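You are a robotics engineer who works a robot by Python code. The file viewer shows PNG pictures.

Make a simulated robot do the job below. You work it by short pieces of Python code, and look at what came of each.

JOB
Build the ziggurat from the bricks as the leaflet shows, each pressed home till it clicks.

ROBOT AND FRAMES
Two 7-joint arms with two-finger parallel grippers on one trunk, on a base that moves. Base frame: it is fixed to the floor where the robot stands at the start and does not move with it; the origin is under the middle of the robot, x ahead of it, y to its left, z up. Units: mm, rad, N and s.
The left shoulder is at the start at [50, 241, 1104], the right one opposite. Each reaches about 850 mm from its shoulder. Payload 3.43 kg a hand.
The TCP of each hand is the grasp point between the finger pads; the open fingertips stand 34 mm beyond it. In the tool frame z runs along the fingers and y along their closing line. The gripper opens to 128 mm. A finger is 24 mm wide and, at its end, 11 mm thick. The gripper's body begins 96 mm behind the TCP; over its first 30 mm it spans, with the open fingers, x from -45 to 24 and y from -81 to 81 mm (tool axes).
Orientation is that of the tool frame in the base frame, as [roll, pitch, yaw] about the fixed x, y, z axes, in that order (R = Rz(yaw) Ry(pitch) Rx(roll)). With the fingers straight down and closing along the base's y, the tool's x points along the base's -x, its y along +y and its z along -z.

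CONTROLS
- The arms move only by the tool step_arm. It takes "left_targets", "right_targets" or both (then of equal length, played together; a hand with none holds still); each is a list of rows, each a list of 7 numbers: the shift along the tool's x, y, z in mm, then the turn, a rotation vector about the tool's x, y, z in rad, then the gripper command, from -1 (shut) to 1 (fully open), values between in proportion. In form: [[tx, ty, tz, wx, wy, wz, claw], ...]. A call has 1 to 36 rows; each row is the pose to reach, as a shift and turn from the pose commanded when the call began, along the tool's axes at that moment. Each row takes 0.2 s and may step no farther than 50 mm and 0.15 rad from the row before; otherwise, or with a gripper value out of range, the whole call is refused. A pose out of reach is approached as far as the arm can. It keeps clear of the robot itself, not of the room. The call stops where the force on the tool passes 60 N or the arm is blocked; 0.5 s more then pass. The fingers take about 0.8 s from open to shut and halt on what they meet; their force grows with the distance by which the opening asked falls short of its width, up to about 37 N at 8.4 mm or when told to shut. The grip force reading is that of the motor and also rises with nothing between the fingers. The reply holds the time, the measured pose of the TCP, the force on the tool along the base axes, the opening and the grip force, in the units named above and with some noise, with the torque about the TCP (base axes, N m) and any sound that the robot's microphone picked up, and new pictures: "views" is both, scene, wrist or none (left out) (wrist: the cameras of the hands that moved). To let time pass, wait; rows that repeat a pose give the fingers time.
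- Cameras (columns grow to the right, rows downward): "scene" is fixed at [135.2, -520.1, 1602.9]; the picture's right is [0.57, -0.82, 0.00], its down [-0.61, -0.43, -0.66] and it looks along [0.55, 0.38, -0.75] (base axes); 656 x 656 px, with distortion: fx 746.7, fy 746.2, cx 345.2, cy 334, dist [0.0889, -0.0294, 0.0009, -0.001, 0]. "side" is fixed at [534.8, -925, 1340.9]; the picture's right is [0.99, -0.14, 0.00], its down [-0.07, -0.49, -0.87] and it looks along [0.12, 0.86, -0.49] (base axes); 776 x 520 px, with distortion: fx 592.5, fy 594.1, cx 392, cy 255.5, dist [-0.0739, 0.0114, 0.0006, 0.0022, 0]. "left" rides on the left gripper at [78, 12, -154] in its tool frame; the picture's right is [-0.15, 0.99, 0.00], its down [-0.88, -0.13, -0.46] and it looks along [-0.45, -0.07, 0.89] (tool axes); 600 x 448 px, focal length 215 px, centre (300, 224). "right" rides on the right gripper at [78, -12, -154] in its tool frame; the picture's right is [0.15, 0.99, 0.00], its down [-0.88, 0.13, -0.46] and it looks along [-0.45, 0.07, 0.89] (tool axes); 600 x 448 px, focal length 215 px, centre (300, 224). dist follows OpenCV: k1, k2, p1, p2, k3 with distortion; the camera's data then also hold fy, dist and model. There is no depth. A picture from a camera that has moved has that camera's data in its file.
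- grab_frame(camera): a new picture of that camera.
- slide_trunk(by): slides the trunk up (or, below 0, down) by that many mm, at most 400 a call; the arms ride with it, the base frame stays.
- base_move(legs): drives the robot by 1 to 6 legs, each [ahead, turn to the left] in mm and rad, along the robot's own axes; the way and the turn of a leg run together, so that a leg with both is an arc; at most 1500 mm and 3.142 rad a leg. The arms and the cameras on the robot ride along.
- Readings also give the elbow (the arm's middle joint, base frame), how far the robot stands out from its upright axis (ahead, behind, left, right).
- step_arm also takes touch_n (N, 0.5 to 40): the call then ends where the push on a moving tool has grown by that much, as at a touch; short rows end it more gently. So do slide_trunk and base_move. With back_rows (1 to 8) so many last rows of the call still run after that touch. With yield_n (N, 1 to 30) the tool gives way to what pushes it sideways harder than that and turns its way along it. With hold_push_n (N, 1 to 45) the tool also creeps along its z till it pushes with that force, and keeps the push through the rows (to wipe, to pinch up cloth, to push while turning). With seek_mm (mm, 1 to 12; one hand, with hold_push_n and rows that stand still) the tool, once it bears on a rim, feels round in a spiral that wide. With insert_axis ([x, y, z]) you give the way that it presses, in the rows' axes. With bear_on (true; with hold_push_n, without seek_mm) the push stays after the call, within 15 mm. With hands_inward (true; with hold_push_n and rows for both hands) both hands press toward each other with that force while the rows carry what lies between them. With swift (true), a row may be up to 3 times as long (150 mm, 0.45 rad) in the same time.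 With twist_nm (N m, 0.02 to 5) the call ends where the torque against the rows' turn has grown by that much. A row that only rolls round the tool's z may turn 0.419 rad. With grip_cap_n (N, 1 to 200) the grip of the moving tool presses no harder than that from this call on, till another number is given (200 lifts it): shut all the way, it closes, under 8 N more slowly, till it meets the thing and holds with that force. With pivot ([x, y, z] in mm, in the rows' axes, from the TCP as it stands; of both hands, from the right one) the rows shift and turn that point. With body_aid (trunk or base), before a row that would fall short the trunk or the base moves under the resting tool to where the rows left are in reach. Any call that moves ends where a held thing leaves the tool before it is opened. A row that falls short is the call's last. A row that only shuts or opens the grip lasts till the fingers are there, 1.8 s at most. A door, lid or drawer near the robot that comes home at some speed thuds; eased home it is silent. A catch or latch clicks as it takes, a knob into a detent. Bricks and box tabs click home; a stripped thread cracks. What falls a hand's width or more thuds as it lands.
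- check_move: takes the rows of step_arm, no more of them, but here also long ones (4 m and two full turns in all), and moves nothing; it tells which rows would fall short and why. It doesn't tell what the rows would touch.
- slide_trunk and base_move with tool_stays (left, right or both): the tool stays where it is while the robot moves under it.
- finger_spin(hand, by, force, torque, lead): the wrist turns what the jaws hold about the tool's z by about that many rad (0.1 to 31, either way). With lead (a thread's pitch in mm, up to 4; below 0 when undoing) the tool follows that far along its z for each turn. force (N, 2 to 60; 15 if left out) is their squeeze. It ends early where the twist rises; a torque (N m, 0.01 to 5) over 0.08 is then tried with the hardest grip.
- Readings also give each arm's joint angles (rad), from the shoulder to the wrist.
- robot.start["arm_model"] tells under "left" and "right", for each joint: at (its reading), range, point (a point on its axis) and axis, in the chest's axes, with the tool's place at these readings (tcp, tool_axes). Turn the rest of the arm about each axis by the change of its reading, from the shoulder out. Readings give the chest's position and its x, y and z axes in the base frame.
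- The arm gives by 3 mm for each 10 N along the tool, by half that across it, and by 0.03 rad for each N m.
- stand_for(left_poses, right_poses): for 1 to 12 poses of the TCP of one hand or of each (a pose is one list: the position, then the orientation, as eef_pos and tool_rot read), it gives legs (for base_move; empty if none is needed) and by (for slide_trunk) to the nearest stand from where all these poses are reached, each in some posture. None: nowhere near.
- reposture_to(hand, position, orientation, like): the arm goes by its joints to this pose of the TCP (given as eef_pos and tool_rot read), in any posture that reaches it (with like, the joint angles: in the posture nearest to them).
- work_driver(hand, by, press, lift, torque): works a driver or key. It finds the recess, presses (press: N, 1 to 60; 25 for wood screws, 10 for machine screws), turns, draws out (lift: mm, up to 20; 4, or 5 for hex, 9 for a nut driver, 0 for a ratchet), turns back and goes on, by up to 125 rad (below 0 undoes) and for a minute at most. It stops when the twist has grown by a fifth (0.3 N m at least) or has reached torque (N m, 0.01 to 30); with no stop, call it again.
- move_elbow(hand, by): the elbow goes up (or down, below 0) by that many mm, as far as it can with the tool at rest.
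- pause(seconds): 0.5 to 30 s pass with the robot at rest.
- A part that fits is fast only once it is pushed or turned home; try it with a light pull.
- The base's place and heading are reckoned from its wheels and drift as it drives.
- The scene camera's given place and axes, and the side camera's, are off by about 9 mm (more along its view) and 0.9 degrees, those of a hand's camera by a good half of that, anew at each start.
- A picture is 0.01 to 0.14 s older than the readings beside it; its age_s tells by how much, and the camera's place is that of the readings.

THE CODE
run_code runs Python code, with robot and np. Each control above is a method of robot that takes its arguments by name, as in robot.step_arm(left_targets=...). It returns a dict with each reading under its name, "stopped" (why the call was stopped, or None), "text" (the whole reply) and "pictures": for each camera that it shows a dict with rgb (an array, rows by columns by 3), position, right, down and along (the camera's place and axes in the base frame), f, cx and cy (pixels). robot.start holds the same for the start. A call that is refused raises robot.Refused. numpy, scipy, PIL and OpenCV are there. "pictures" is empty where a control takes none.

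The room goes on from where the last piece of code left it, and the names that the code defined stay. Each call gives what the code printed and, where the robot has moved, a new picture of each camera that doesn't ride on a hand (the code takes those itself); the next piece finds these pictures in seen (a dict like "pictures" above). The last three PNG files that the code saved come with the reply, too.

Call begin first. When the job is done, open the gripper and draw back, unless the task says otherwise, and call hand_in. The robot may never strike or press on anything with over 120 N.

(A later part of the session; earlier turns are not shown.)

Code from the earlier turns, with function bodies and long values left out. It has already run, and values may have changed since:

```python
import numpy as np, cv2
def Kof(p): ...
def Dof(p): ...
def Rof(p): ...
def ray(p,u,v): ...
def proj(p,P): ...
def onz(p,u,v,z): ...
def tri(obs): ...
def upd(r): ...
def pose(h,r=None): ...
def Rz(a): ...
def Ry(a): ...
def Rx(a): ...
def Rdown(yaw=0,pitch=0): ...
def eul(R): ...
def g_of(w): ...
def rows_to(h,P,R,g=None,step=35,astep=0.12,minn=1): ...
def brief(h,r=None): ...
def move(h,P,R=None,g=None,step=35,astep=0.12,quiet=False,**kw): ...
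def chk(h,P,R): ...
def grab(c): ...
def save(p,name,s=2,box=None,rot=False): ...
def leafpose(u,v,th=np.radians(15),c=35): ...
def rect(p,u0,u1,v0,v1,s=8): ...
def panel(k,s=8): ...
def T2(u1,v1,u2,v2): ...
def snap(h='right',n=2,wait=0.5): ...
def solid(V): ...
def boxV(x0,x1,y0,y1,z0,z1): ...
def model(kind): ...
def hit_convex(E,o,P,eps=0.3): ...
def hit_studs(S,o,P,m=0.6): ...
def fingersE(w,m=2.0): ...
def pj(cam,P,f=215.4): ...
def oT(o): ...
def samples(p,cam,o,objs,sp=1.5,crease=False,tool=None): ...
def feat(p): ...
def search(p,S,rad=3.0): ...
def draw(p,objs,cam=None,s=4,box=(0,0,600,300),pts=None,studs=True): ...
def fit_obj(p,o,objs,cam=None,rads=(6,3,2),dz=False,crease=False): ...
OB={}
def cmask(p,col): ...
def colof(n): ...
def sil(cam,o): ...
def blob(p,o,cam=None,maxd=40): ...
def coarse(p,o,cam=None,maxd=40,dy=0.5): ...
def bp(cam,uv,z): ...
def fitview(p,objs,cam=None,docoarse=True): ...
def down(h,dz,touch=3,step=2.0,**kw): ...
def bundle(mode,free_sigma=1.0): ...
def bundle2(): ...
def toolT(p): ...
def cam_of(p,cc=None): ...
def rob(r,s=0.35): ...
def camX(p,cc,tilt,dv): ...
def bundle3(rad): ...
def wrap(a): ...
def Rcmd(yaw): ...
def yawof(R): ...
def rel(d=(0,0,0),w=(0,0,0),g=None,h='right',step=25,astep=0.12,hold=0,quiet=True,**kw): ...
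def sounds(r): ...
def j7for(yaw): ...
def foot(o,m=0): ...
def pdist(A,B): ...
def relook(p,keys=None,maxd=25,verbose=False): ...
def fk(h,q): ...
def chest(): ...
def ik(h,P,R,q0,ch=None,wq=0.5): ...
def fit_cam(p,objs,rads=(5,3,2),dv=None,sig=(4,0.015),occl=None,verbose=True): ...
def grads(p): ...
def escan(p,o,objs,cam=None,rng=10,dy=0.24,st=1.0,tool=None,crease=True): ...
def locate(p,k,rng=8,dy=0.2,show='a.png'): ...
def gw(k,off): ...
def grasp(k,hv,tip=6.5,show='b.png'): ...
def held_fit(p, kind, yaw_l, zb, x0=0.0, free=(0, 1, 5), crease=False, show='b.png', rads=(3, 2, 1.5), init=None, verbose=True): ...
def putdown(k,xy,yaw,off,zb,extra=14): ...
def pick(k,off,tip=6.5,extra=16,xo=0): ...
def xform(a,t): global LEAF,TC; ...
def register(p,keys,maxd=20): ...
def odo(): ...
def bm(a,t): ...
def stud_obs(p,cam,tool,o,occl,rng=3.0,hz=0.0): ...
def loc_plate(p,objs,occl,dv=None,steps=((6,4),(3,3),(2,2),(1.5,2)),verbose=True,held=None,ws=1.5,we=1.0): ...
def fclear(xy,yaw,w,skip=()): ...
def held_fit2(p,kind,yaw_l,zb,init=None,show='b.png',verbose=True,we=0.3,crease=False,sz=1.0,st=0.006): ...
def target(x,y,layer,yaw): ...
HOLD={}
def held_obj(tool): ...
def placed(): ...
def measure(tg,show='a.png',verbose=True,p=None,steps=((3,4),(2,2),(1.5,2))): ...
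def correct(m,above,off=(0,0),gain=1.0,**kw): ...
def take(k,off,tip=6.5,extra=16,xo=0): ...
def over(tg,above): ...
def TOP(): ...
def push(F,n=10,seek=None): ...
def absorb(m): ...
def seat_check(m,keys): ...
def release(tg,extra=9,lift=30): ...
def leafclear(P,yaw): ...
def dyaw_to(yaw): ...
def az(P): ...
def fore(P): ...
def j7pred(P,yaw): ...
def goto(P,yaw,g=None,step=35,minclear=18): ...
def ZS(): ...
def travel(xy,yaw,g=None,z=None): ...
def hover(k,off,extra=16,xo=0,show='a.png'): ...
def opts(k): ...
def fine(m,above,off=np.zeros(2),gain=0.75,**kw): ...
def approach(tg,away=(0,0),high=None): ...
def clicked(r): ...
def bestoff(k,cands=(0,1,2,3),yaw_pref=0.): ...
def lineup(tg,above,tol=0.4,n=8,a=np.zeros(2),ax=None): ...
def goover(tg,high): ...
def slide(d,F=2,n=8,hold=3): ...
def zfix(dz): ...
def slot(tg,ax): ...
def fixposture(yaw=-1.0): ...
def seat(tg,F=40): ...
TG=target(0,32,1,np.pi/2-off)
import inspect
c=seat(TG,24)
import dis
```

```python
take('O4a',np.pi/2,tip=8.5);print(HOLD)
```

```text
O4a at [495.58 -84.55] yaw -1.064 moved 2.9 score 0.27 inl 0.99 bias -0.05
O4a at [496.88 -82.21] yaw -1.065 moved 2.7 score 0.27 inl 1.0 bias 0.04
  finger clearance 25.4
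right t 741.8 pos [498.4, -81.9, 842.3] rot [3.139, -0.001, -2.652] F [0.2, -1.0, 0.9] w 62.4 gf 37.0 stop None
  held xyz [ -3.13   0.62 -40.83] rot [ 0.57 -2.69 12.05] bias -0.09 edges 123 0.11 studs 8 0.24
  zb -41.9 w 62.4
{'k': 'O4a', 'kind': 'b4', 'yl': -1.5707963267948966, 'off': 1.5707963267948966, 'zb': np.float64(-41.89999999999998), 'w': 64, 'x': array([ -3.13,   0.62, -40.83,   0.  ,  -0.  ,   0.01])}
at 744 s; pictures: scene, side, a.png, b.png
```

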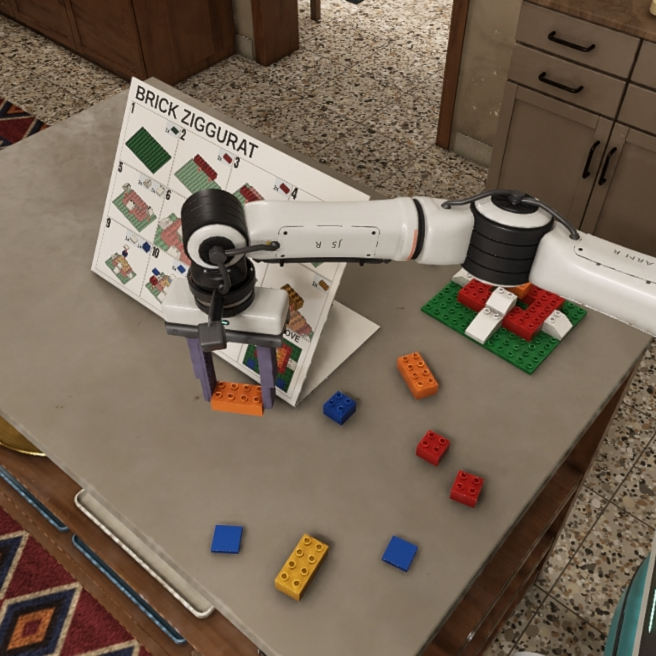

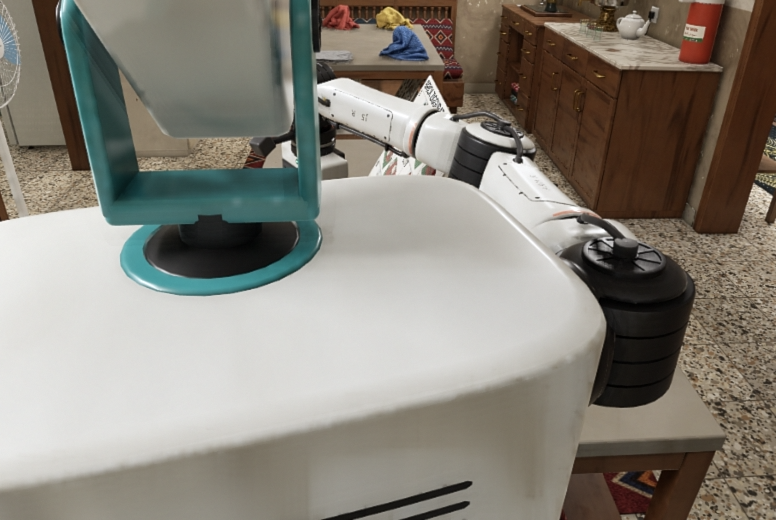

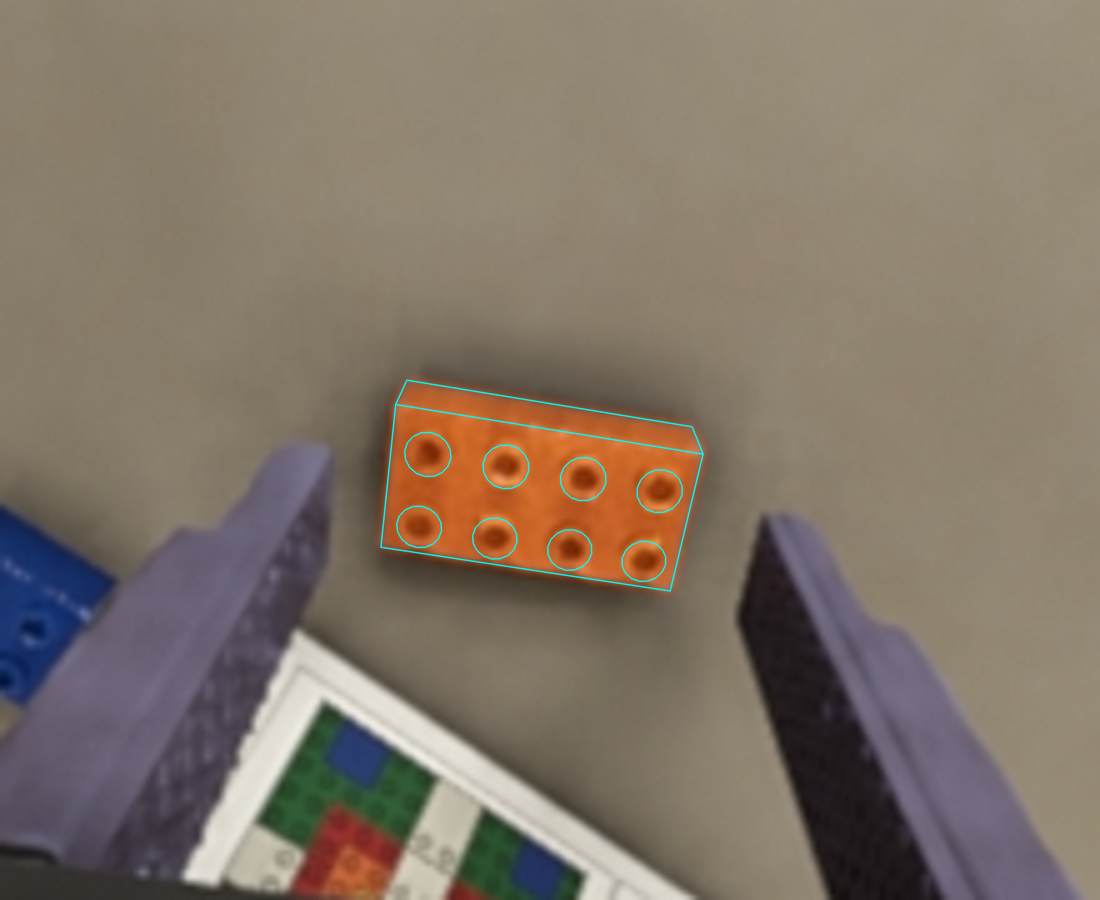

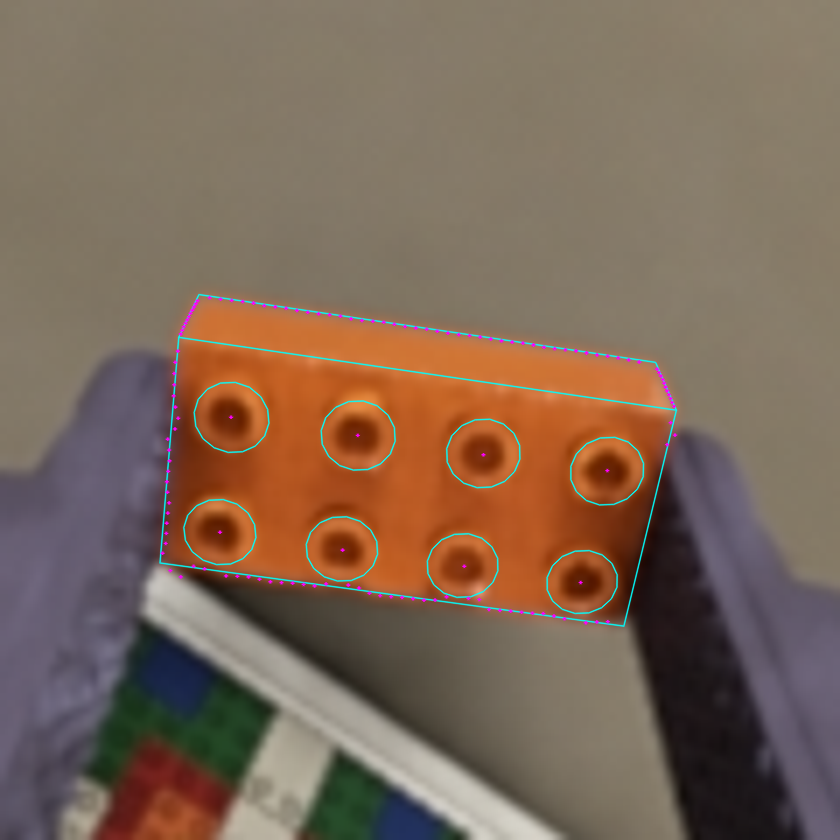

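```python
TG=target(32,16,1,-np.pi/2)
m=approach(TG,away=(1,0))
```

```text
err [  2.41   0.18 -43.13] rot [-1.95 -3.95 -0.13] | dv [-1.48 -0.05  0.35] [-1.69  0.65 -1.89] studs 56 0.06 F [-0.21, 0.16, 0.41]
  err [ -0.5    2.22 -30.13] rot [-0.99 -3.49  0.88] | dv [-1.29  0.35  0.15] [-2.66  0.2  -2.89] studs 57 0.06 F [-0.27, -0.09, -0.21]
  err [ 1.42  2.83 -8.89] rot [-1.52 -3.83  0.19] | dv [-2.19  0.92 -0.19] [-0.13  0.39 -2.21] studs 58 0.07 F [0.0, -0.28, -0.11]
  err [-0.92  1.02 -5.95] rot [-1.23 -4.24  0.43] | dv [-1.64 -0.16 -0.73] [-2.42  0.95 -2.45] studs 61 0.06 F [0.21, 0.09, -0.41]
  err [ 0.29 -0.32 -5.79] rot [-2.05 -4.23  0.81] | dv [-2.45 -0.76 -0.59] [ 0.4   0.79 -2.84] studs 59 0.07 F [0.11, -0.43, -0.02]
  err [-0.38  0.51 -5.99] rot [-0.81 -3.    0.93] | dv [-0.53  0.06  0.11] [-0.84 -0.44 -2.95] studs 60 0.07 F [-0.2, 0.26, 0.07]
at 758 s; pictures: scene, side
```

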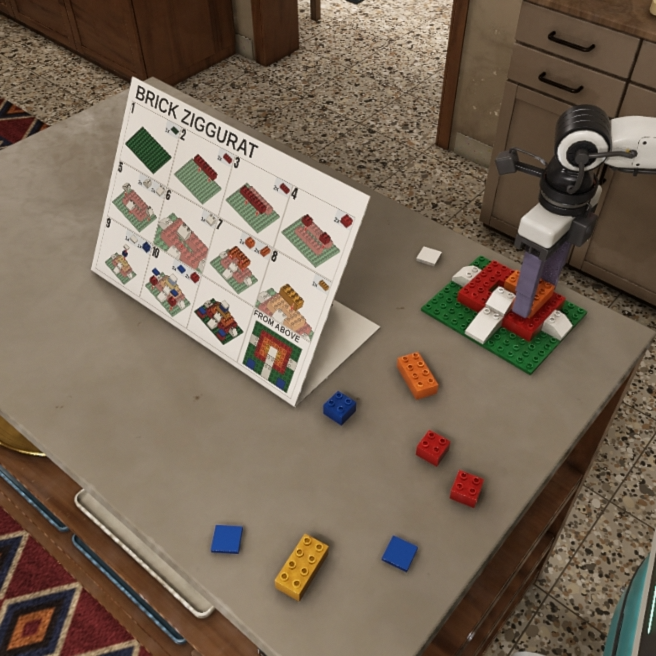

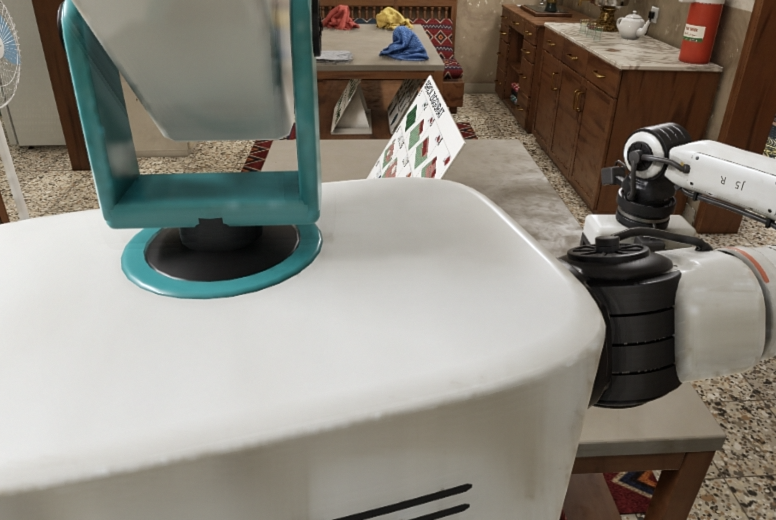

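```python
c=seat(TG,40);print(c)
if c: m=release(TG)
```

```text
right t 759.9 pos [907.4, -282.4, 869.0] rot [-3.139, -0.007, 1.498] F [0.2, -1.4, 4.8] w 62.4 gf 37.1 stop None
  err [-0.12  0.13 -2.83] rot [-2.49 -3.68  1.6 ] | dv [-1.36 -0.42  1.15] [-1.16  0.39 -3.62] studs 60 0.07 F [0.14, -0.99, 4.55]
right t 763.0 pos [907.3, -283.0, 866.6] rot [3.138, -0.016, 1.495] F [2.8, -4.8, 40.1] w 62.4 gf 37.0 stop None
  >> heard: click
  err [-0.3  -0.23  1.09] rot [-13.99   3.2    1.67] | dv [-1.37  0.07 -0.42] [ 1.84  0.36 -0.64] studs 61 0.07 F [3.37, -4.56, 39.78]
True
right t 765.3 pos [906.9, -282.9, 866.7] rot [3.139, -0.013, 1.496] F [1.5, 1.2, 1.9] w 62.4 gf 37.0 stop None
  seat O4a studs 8 shift [0.07 0.07] max 0.49 as height -0.09
  plate dv [-0.78 -0.79  0.81] [ 1.27  1.52 -2.05]
at 768 s; pictures: scene, side, a.png
```

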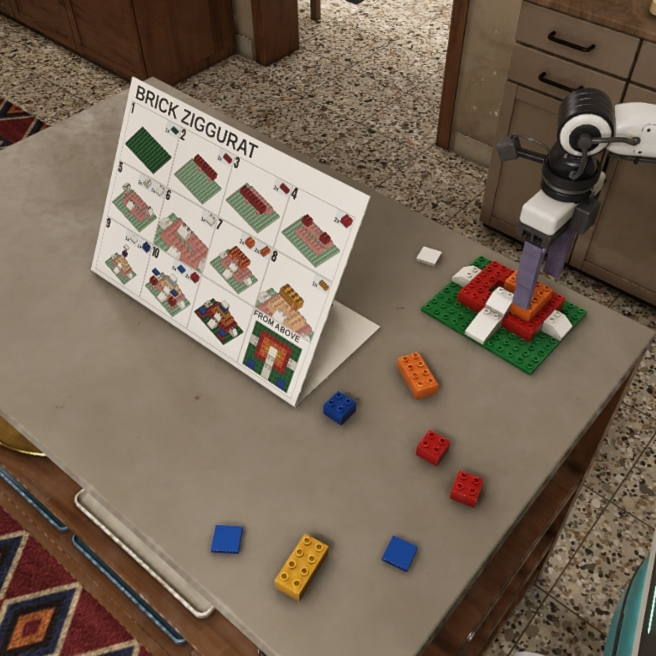

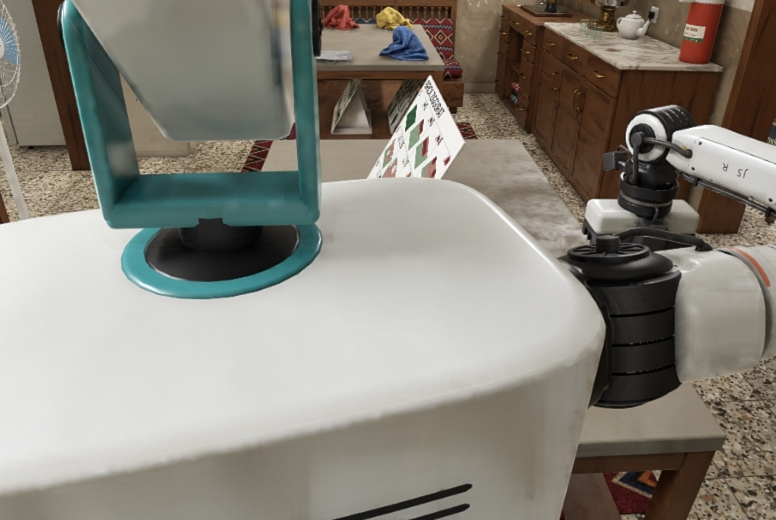

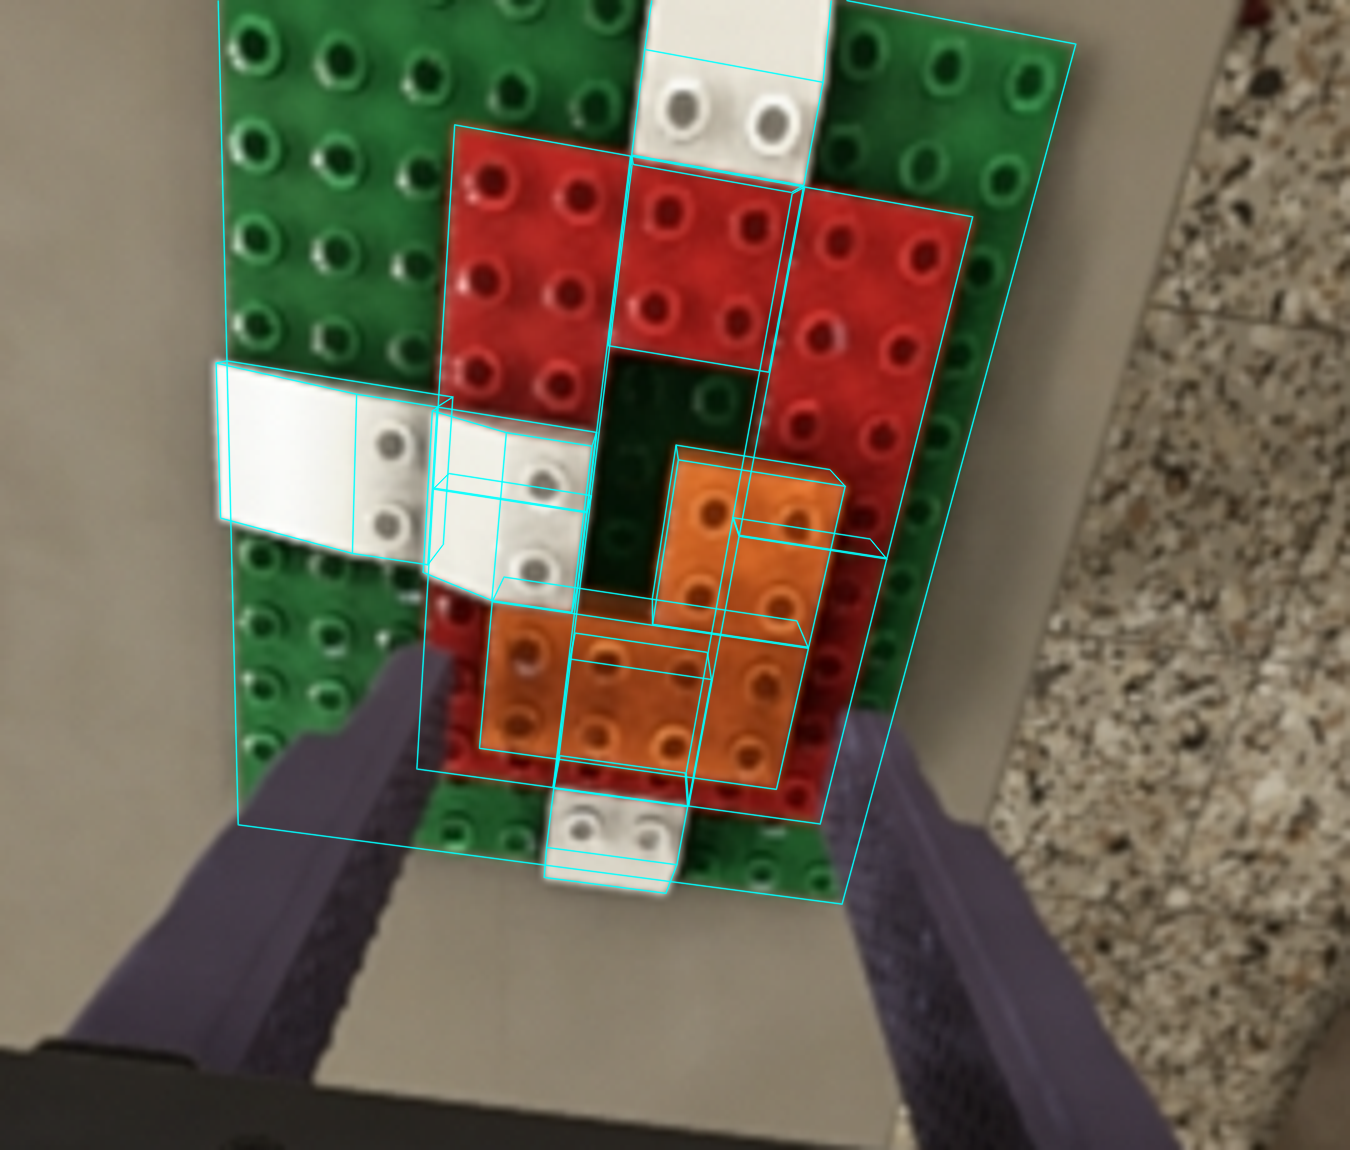

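```python
import io,contextlib
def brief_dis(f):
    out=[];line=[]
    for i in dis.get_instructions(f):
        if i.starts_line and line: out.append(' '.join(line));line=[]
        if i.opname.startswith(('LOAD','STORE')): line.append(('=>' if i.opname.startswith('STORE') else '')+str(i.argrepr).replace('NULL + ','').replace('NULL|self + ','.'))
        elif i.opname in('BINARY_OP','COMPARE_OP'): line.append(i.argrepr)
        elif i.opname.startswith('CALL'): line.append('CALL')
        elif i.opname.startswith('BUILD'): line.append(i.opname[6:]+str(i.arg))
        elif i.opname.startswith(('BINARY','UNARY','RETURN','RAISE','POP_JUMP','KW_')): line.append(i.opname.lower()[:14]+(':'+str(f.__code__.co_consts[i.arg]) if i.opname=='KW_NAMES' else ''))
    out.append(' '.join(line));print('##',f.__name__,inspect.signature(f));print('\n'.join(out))
for f in (putdown,pick,grasp,hover,take,travel,rel,down): brief_dis(f)
```

```text
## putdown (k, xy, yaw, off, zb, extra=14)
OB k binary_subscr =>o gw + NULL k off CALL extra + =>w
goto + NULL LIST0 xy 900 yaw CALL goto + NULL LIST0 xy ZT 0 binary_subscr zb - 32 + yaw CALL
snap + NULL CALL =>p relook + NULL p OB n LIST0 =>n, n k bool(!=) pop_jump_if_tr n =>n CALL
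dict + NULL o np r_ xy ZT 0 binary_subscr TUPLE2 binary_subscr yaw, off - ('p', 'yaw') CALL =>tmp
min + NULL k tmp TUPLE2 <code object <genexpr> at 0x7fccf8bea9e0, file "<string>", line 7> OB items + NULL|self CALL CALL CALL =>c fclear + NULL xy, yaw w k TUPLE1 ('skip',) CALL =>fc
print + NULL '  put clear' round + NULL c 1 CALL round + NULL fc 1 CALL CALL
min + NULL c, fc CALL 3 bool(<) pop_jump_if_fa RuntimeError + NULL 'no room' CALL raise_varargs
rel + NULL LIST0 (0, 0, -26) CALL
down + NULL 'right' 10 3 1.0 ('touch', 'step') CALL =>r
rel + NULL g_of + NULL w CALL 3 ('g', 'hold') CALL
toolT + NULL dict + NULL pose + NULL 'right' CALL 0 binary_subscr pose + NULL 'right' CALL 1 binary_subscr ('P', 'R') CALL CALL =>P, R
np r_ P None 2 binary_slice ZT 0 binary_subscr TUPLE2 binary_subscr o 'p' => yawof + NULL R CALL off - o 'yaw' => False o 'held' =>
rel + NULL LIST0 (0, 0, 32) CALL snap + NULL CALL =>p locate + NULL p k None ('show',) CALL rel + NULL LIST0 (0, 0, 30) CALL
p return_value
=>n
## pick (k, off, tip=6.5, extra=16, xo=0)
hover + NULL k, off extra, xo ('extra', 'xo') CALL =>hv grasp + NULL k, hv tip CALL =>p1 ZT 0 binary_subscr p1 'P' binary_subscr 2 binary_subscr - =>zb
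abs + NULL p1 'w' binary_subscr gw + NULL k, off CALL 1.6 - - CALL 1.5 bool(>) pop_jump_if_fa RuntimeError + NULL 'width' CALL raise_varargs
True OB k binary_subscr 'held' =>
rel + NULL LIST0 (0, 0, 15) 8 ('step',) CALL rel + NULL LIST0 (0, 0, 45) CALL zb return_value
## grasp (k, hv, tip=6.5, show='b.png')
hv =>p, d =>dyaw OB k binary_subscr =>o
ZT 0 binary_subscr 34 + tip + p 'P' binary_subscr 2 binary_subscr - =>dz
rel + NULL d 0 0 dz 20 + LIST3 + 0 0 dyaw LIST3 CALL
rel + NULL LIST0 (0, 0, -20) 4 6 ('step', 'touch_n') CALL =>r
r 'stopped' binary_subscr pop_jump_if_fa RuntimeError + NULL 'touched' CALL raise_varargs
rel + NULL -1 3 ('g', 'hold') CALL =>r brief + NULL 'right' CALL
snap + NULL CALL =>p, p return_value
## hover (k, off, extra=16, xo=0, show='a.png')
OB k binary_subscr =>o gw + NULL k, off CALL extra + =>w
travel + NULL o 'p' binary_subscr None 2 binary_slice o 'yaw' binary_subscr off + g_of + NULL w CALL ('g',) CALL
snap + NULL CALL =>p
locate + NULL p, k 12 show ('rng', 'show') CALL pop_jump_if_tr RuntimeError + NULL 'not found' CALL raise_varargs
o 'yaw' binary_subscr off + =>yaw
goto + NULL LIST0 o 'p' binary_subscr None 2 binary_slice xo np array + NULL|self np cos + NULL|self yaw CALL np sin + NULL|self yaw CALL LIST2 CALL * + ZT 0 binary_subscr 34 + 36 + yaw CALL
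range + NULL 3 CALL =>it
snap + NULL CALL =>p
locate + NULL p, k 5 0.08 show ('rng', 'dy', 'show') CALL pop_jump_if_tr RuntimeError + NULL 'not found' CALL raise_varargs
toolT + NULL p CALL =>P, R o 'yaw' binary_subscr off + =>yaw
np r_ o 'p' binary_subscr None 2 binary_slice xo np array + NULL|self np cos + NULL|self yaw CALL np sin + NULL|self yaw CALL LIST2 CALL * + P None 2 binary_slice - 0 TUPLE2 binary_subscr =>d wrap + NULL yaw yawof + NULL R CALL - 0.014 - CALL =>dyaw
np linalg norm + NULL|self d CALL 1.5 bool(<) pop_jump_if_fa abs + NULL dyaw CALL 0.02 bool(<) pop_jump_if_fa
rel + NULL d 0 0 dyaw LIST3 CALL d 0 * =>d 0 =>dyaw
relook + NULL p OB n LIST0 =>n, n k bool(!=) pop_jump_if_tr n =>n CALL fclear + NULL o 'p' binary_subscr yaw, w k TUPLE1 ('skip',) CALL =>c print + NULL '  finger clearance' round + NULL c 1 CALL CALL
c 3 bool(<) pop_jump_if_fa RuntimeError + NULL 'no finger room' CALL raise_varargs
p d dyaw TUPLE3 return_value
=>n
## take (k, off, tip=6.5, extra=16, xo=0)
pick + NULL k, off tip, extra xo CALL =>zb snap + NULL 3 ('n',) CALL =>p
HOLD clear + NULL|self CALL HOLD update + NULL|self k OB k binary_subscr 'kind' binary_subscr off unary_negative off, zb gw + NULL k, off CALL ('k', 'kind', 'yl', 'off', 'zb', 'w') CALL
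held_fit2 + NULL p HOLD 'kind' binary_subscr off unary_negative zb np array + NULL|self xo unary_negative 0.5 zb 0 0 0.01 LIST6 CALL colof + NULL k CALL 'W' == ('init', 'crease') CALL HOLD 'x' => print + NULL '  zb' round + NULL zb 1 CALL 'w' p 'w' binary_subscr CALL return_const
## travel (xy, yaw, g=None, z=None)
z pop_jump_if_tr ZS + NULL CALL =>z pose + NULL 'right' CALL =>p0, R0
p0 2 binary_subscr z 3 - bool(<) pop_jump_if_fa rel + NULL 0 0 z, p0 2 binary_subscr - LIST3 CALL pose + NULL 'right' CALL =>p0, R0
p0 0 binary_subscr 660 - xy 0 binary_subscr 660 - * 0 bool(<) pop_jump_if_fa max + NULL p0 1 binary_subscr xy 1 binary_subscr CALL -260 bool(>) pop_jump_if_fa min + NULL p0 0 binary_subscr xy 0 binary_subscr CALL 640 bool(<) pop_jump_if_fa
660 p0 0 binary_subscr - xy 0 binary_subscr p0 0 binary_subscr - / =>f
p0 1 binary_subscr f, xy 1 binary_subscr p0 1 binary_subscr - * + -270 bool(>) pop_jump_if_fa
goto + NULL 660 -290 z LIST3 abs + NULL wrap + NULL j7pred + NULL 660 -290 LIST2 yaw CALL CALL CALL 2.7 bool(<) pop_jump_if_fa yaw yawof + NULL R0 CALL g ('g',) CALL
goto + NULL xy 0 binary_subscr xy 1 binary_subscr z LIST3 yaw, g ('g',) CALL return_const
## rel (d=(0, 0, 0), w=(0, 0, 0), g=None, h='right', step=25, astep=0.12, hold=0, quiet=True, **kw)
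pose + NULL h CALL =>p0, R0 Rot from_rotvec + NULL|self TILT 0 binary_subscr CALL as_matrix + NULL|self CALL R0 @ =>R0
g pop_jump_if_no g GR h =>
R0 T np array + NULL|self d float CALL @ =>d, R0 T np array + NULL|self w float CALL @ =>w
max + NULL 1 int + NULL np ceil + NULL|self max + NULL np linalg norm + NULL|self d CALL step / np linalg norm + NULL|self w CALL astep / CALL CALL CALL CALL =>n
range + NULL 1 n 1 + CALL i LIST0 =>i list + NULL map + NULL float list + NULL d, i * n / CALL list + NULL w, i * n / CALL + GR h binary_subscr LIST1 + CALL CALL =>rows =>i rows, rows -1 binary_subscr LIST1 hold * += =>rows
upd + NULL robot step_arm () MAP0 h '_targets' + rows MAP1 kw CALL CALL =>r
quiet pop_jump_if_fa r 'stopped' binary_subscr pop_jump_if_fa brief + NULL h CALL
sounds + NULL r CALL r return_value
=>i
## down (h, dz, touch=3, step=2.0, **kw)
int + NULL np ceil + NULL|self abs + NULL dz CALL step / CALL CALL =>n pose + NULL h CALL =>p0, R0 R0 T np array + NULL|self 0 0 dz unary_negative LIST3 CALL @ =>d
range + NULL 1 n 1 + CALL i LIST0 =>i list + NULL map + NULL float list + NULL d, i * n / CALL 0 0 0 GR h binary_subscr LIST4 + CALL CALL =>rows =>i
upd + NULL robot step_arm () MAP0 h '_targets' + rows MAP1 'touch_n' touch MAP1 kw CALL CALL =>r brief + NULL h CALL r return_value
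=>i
at 768 s; pictures: none, as the robot has not moved
```

```python
zb=pick('O4b',0,tip=8.5)
p=putdown('O4b',(715,-305),0.0,0,zb)
print(OB['O4b']);opts('O4b');print(robot_joints() if 'robot_joints' in globals() else '')
```

```text
O4b at [ 703.68 -213.84] yaw 1.028 moved 2.4 score 0.29 inl 0.98 bias 0.05
O4b at [ 703.24 -214.33] yaw 1.025 moved 0.7 score 0.26 inl 0.99 bias -0.1
O4b at [ 703.64 -212.88] yaw 1.022 moved 1.5 score 0.25 inl 0.98 bias -0.07
  finger clearance 62.6
right t 780.3 pos [704.6, -214.5, 840.7] rot [-3.139, 0.004, -2.137] F [0.5, 0.4, -0.1] w 30.3 gf 37.4 stop None
  put clear 50.6 70.6
right t 788.6 pos [715.2, -304.1, 842.2] rot [-3.138, 0.002, 3.136] F [-0.3, 0.1, 0.4] w 30.3 gf 36.8 stop stopped in row 7 (right hand): the force on the tool changed by as much as was asked; the commanded pose now lies on the row's line, as far along as the tool got
O4b at [ 715.65 -302.84] yaw 0.01 moved 0.9 score 0.27 inl 0.99 bias 0.12
{'name': 'O4b', 'kind': 'b4', 'p': array([ 715.65, -302.84,  800.4 ]), 'yaw': np.float64(0.009570300969457619), 'held': False}
O4b off 0 yaw 0.01 fing 71.3 leaf 114.0 113.0 j7 -0.45 reach 301
O4b off 1 yaw 1.58 fing 31.3 leaf 131.0 132.0 j7 -2.02 reach 301
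O4b off 2 yaw -3.13 fing 71.3 leaf 114.0 113.0 j7 2.69 reach 301
O4b off 3 yaw -1.56 fing 31.3 leaf 75.0 74.0 j7 1.12 reach 301
at 792 s; pictures: scene, side, a.png
```

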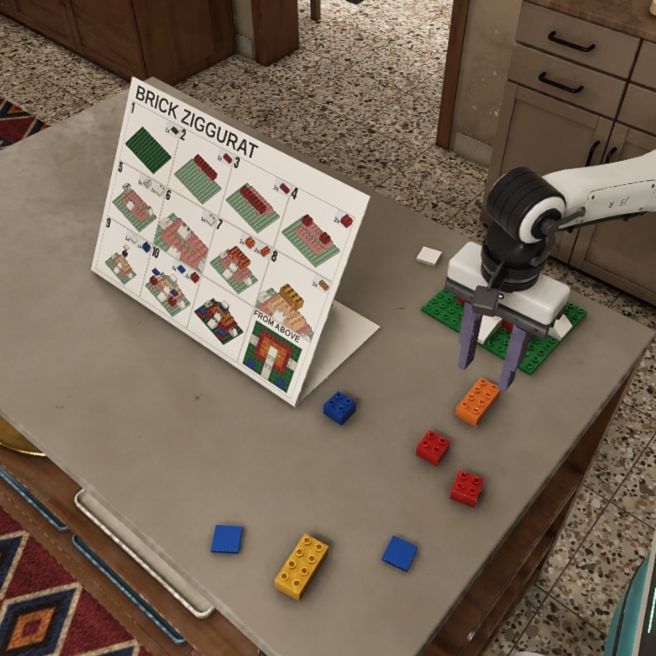

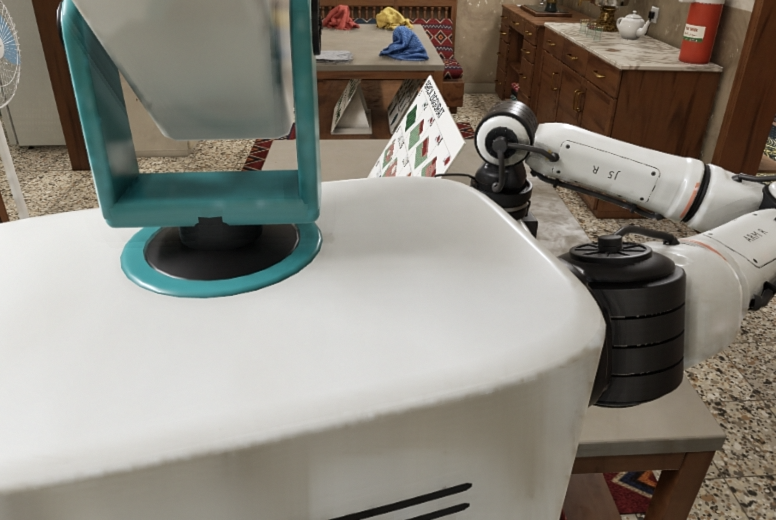

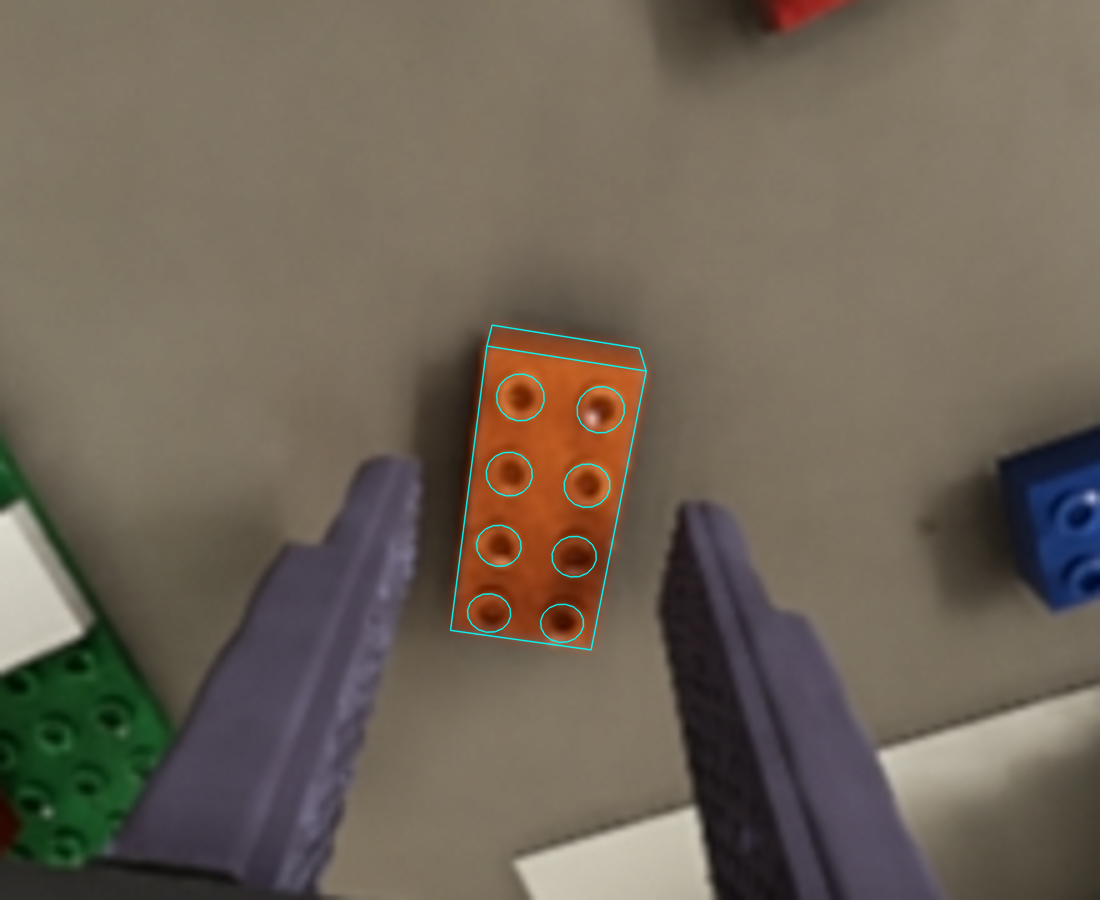

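```python
take('O4b',3*np.pi/2,tip=8.5,xo=-2);print(HOLD)
```

```text
O4b at [ 716.2  -303.95] yaw 0.009 moved 1.2 score 0.26 inl 0.98 bias -0.14
O4b at [ 716.04 -304.23] yaw 0.009 moved 0.3 score 0.23 inl 0.99 bias -0.14
  finger clearance 31.1
right t 800.4 pos [717.5, -303.3, 843.8] rot [-3.14, -0.007, 1.571] F [-0.8, 0.2, 0.3] w 62.5 gf 37.4 stop None
  held xyz [  0.99   0.58 -42.84] rot [ 2.26 -5.23 11.53] bias -0.31 edges 118 0.25 studs 8 0.52
  zb -43.4 w 62.5
{'k': 'O4b', 'kind': 'b4', 'yl': -4.71238898038469, 'off': 4.71238898038469, 'zb': np.float64(-43.39999999999998), 'w': 64, 'x': array([  0.99,   0.58, -42.84,   0.  ,  -0.01,   0.01])}
at 803 s; pictures: scene, side, a.png, b.png
```

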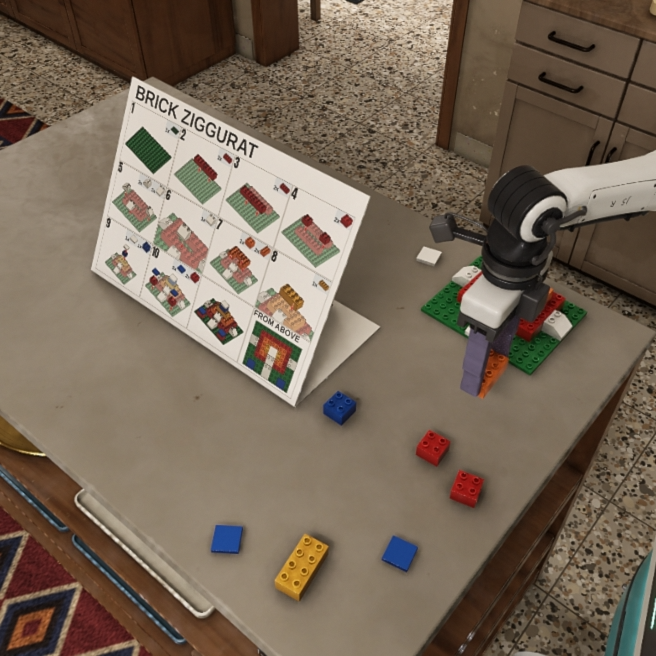

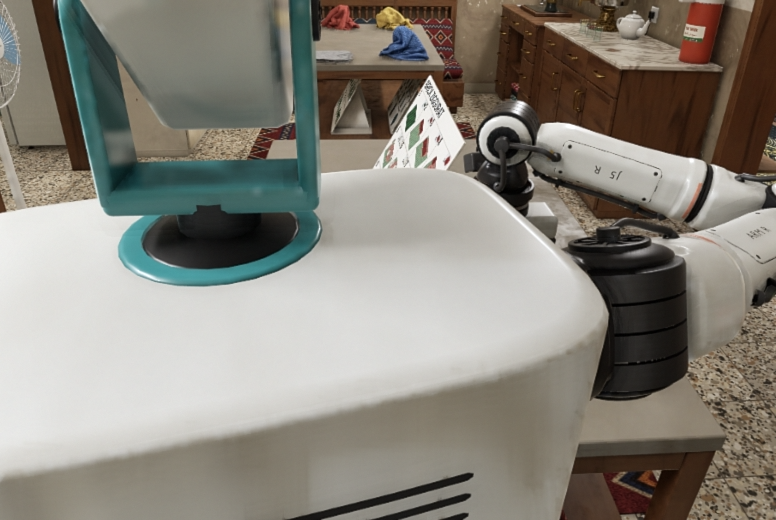

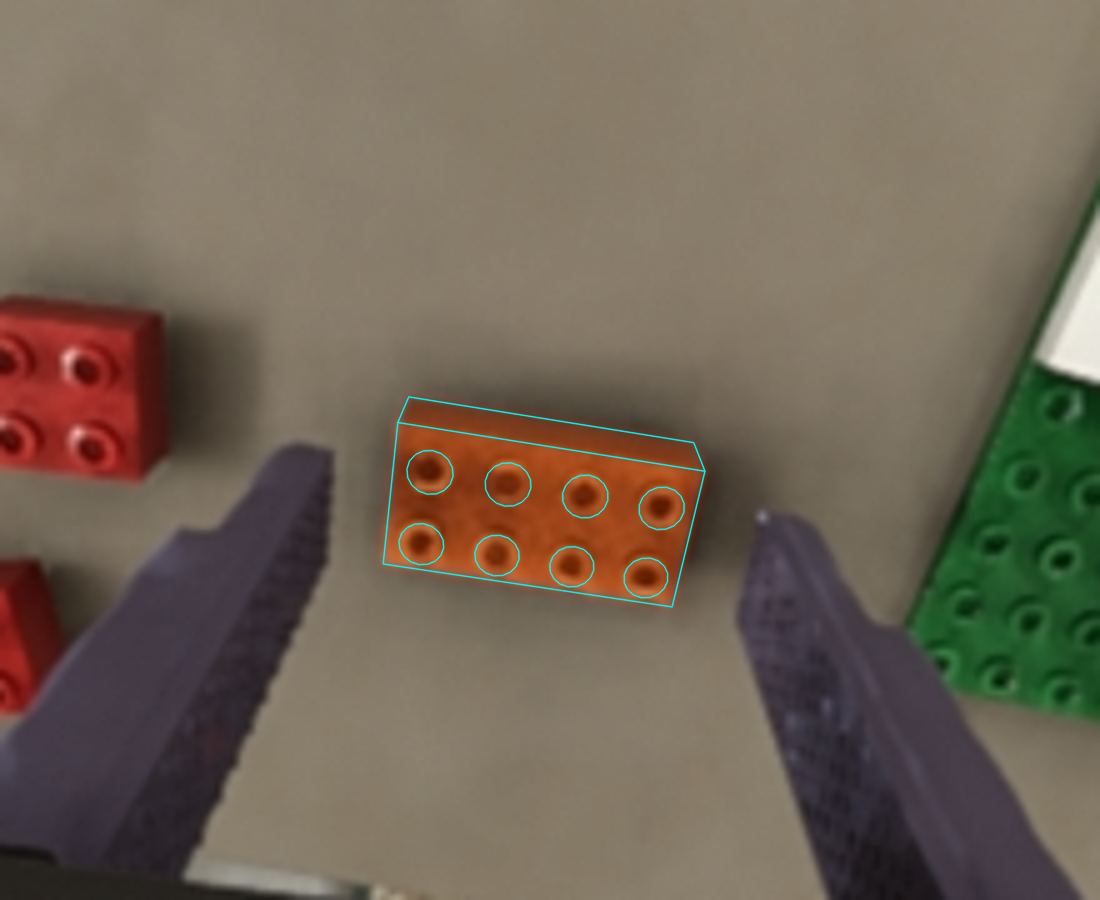

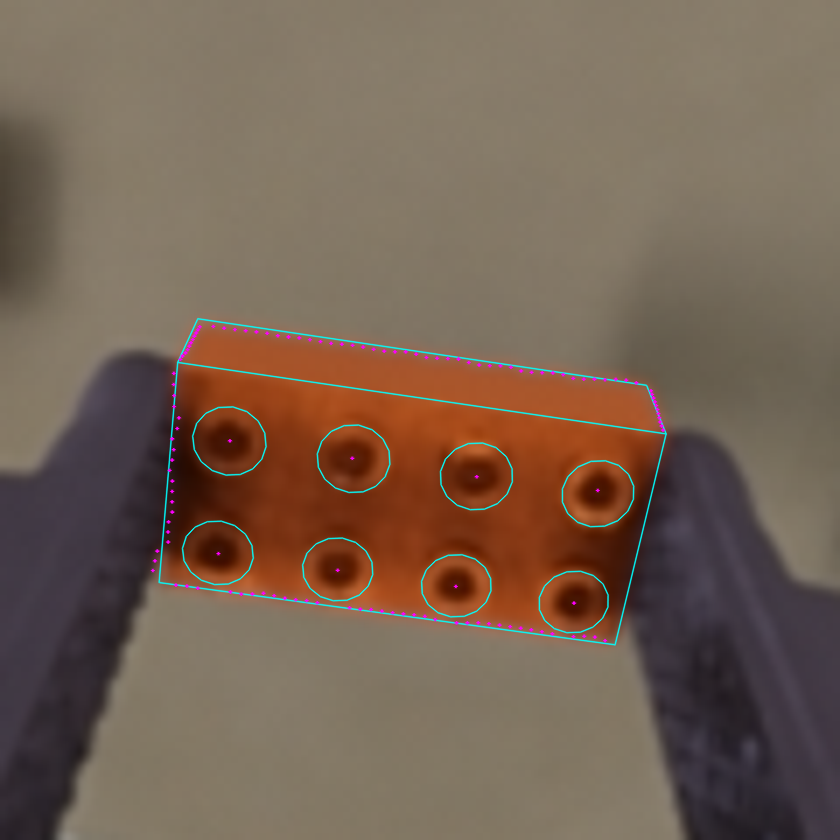

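```python
TG=target(-32,16,1,-3*np.pi/2)
m=approach(TG,away=(-1,0));m=measure(TG)
```

```text
err [  2.73  -1.32 -43.4 ] rot [ 4.39  0.71 -4.63] | dv [-0.93 -0.13  1.54] [3.82 0.06 2.17] studs 51 0.1 F [-0.09, -0.02, 0.13]
  err [ -0.74  -1.91 -30.35] rot [5.17 0.29 4.36] | dv [-0.43 -0.4  -0.61] [ 1.98 -0.49  2.18] studs 46 0.07 F [-0.4, 0.22, 0.19]
  err [ 0.06 -2.24 -5.22] rot [ 5.87 -2.04  5.46] | dv [-2.63  0.86 -0.84] [1.3  1.85 1.07] studs 38 0.08 F [0.37, -0.04, -0.44]
  err [-0.68 -1.44 -6.25] rot [ 4.1  -1.83  5.69] | dv [-0.9  -0.12 -0.01] [3.07 1.63 0.84] studs 40 0.07 F [-0.05, 0.17, -0.07]
  err [-0.51 -0.03 -5.26] rot [ 4.83 -1.69  5.23] | dv [-1.08  0.5   0.1 ] [2.33 1.49 1.31] studs 40 0.06 F [0.28, -0.14, -0.03]
  err [ 0.19 -0.92 -5.21] rot [ 5.45 -0.73  4.79] | dv [-1.12  0.52 -0.65] [1.7  0.54 1.75] studs 39 0.05 F [0.25, -0.26, -0.45]
  err [-0.55 -0.13 -6.32] rot [ 6.43 -1.54  5.57] | dv [-1.34  0.47  0.26] [0.73 1.34 0.96] studs 40 0.07 F [0.05, 0.08, -0.46]
  err [ 0.97 -0.31 -6.08] rot [ 6.7  -1.93  5.84] | dv [-1.64 -0.64 -0.88] [0.46 1.73 0.69] studs 39 0.07 F [-0.23, -0.17, 0.24]
  err [ 0.97 -0.3  -6.09] rot [ 7.   -1.22  5.45] | dv [-1.68 -0.63 -0.87] [0.16 1.02 1.08] studs 39 0.07 F [-0.33, -0.27, 0.35]
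at 815 s; pictures: scene, side, a.png
```

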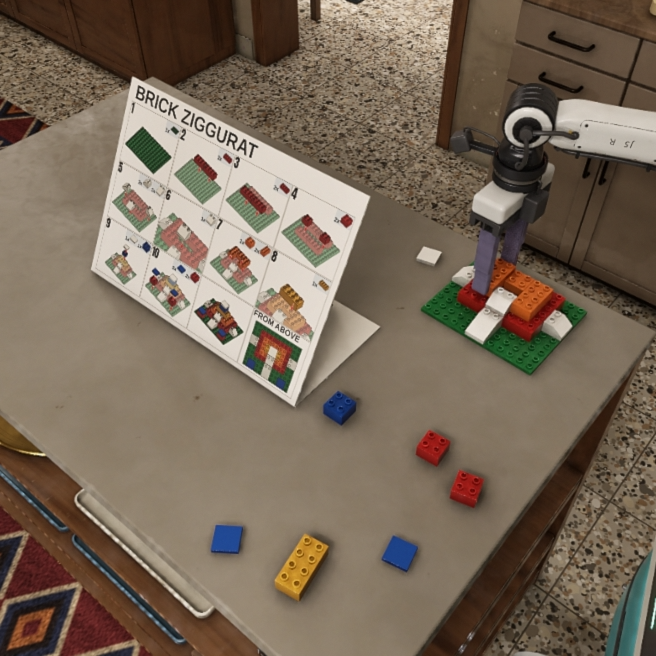

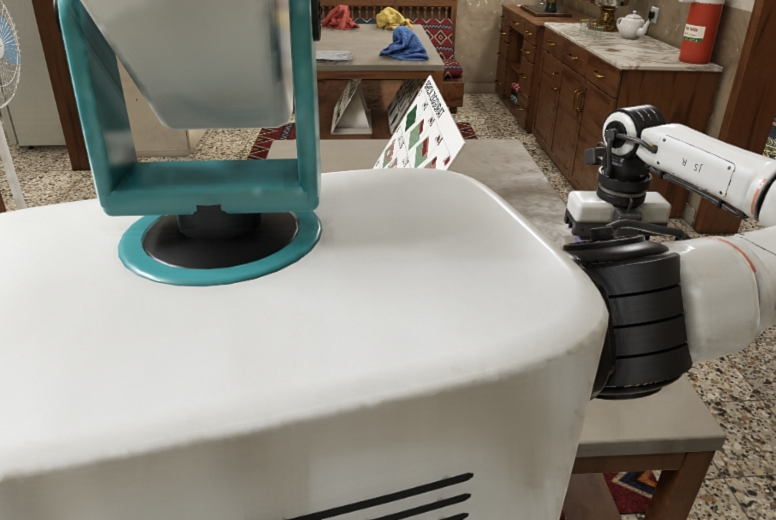

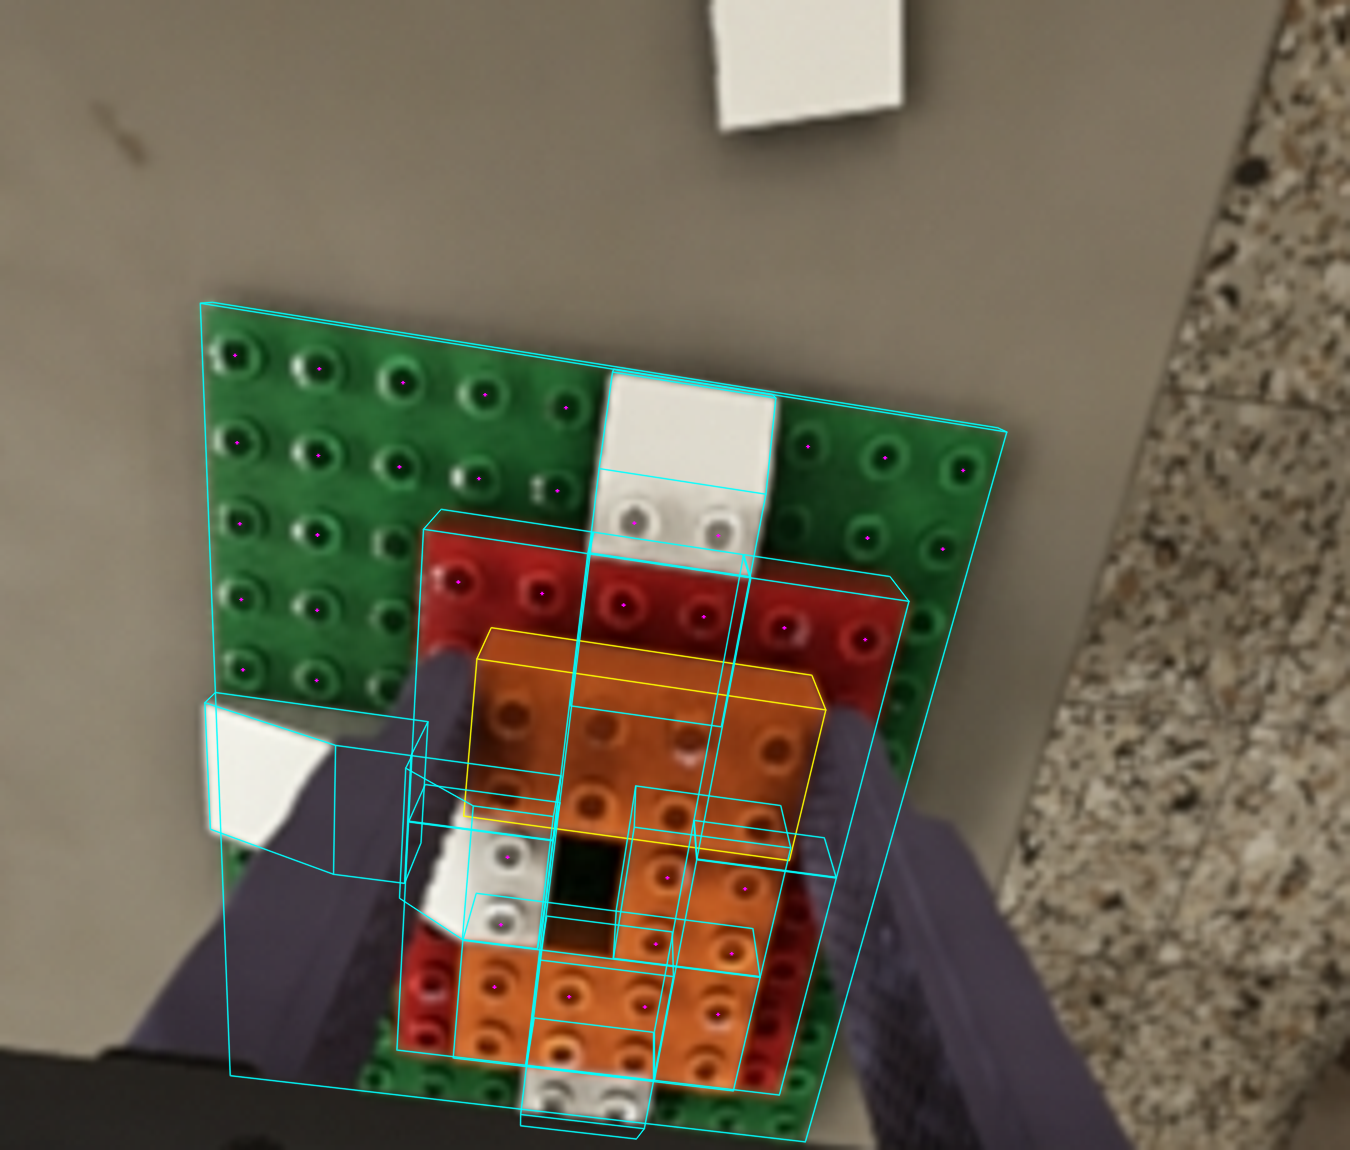

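```python
c=seat(TG,40);print(c)
if c: m=release(TG)
```

```text
right t 817.0 pos [911.6, -213.8, 872.4] rot [3.142, 0.0, 1.49] F [0.1, -0.8, 3.1] w 62.5 gf 36.8 stop None
  err [ 0.94 -0.56 -3.33] rot [ 3.78 -1.79  6.12] | dv [-1.62  0.59  0.27] [2.39 1.66 2.42] studs 39 0.07 F [0.51, -0.38, 4.03]
right t 818.9 pos [911.5, -213.8, 872.4] rot [3.142, 0.0, 1.492] F [0.0, 1.0, 3.0] w 62.5 gf 37.2 stop None
right t 821.3 pos [912.4, -213.3, 871.5] rot [3.142, 0.0, 1.492] F [0.0, 0.0, 2.3] w 62.5 gf 36.7 stop None
right t 822.7 pos [912.3, -213.4, 871.2] rot [3.142, 0.0, 1.492] F [0.0, 0.6, 4.5] w 62.5 gf 37.0 stop None
  err [-0.08  0.4  -2.34] rot [ 3.79 -2.57  8.3 ] | dv [-1.26 -0.77  0.48] [ 2.38  2.44 -1.76] studs 39 0.07 F [-0.03, 0.15, 4.73]
right t 825.9 pos [911.9, -215.7, 868.3] rot [3.14, -0.012, 1.492] F [1.3, -5.4, 38.8] w 62.5 gf 36.7 stop None
  >> heard: click
  err [-0.12  0.19  1.26] rot [-7.97  0.51  6.47] | dv [-0.96  1.14 -0.21] [2.32 2.26 0.11] studs 39 0.06 F [1.32, -5.09, 40.0]
True
right t 828.3 pos [911.9, -215.2, 868.5] rot [-3.141, -0.004, 1.494] F [0.3, -0.4, 1.9] w 62.5 gf 37.4 stop None
  seat O4b studs 8 shift [ 0.13 -0.06] max 0.39 as height 0.13
  plate dv [-0.95  1.9   0.7 ] [ 2.78 -2.34 -1.22]
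at 831 s; pictures: scene, side, a.png
```

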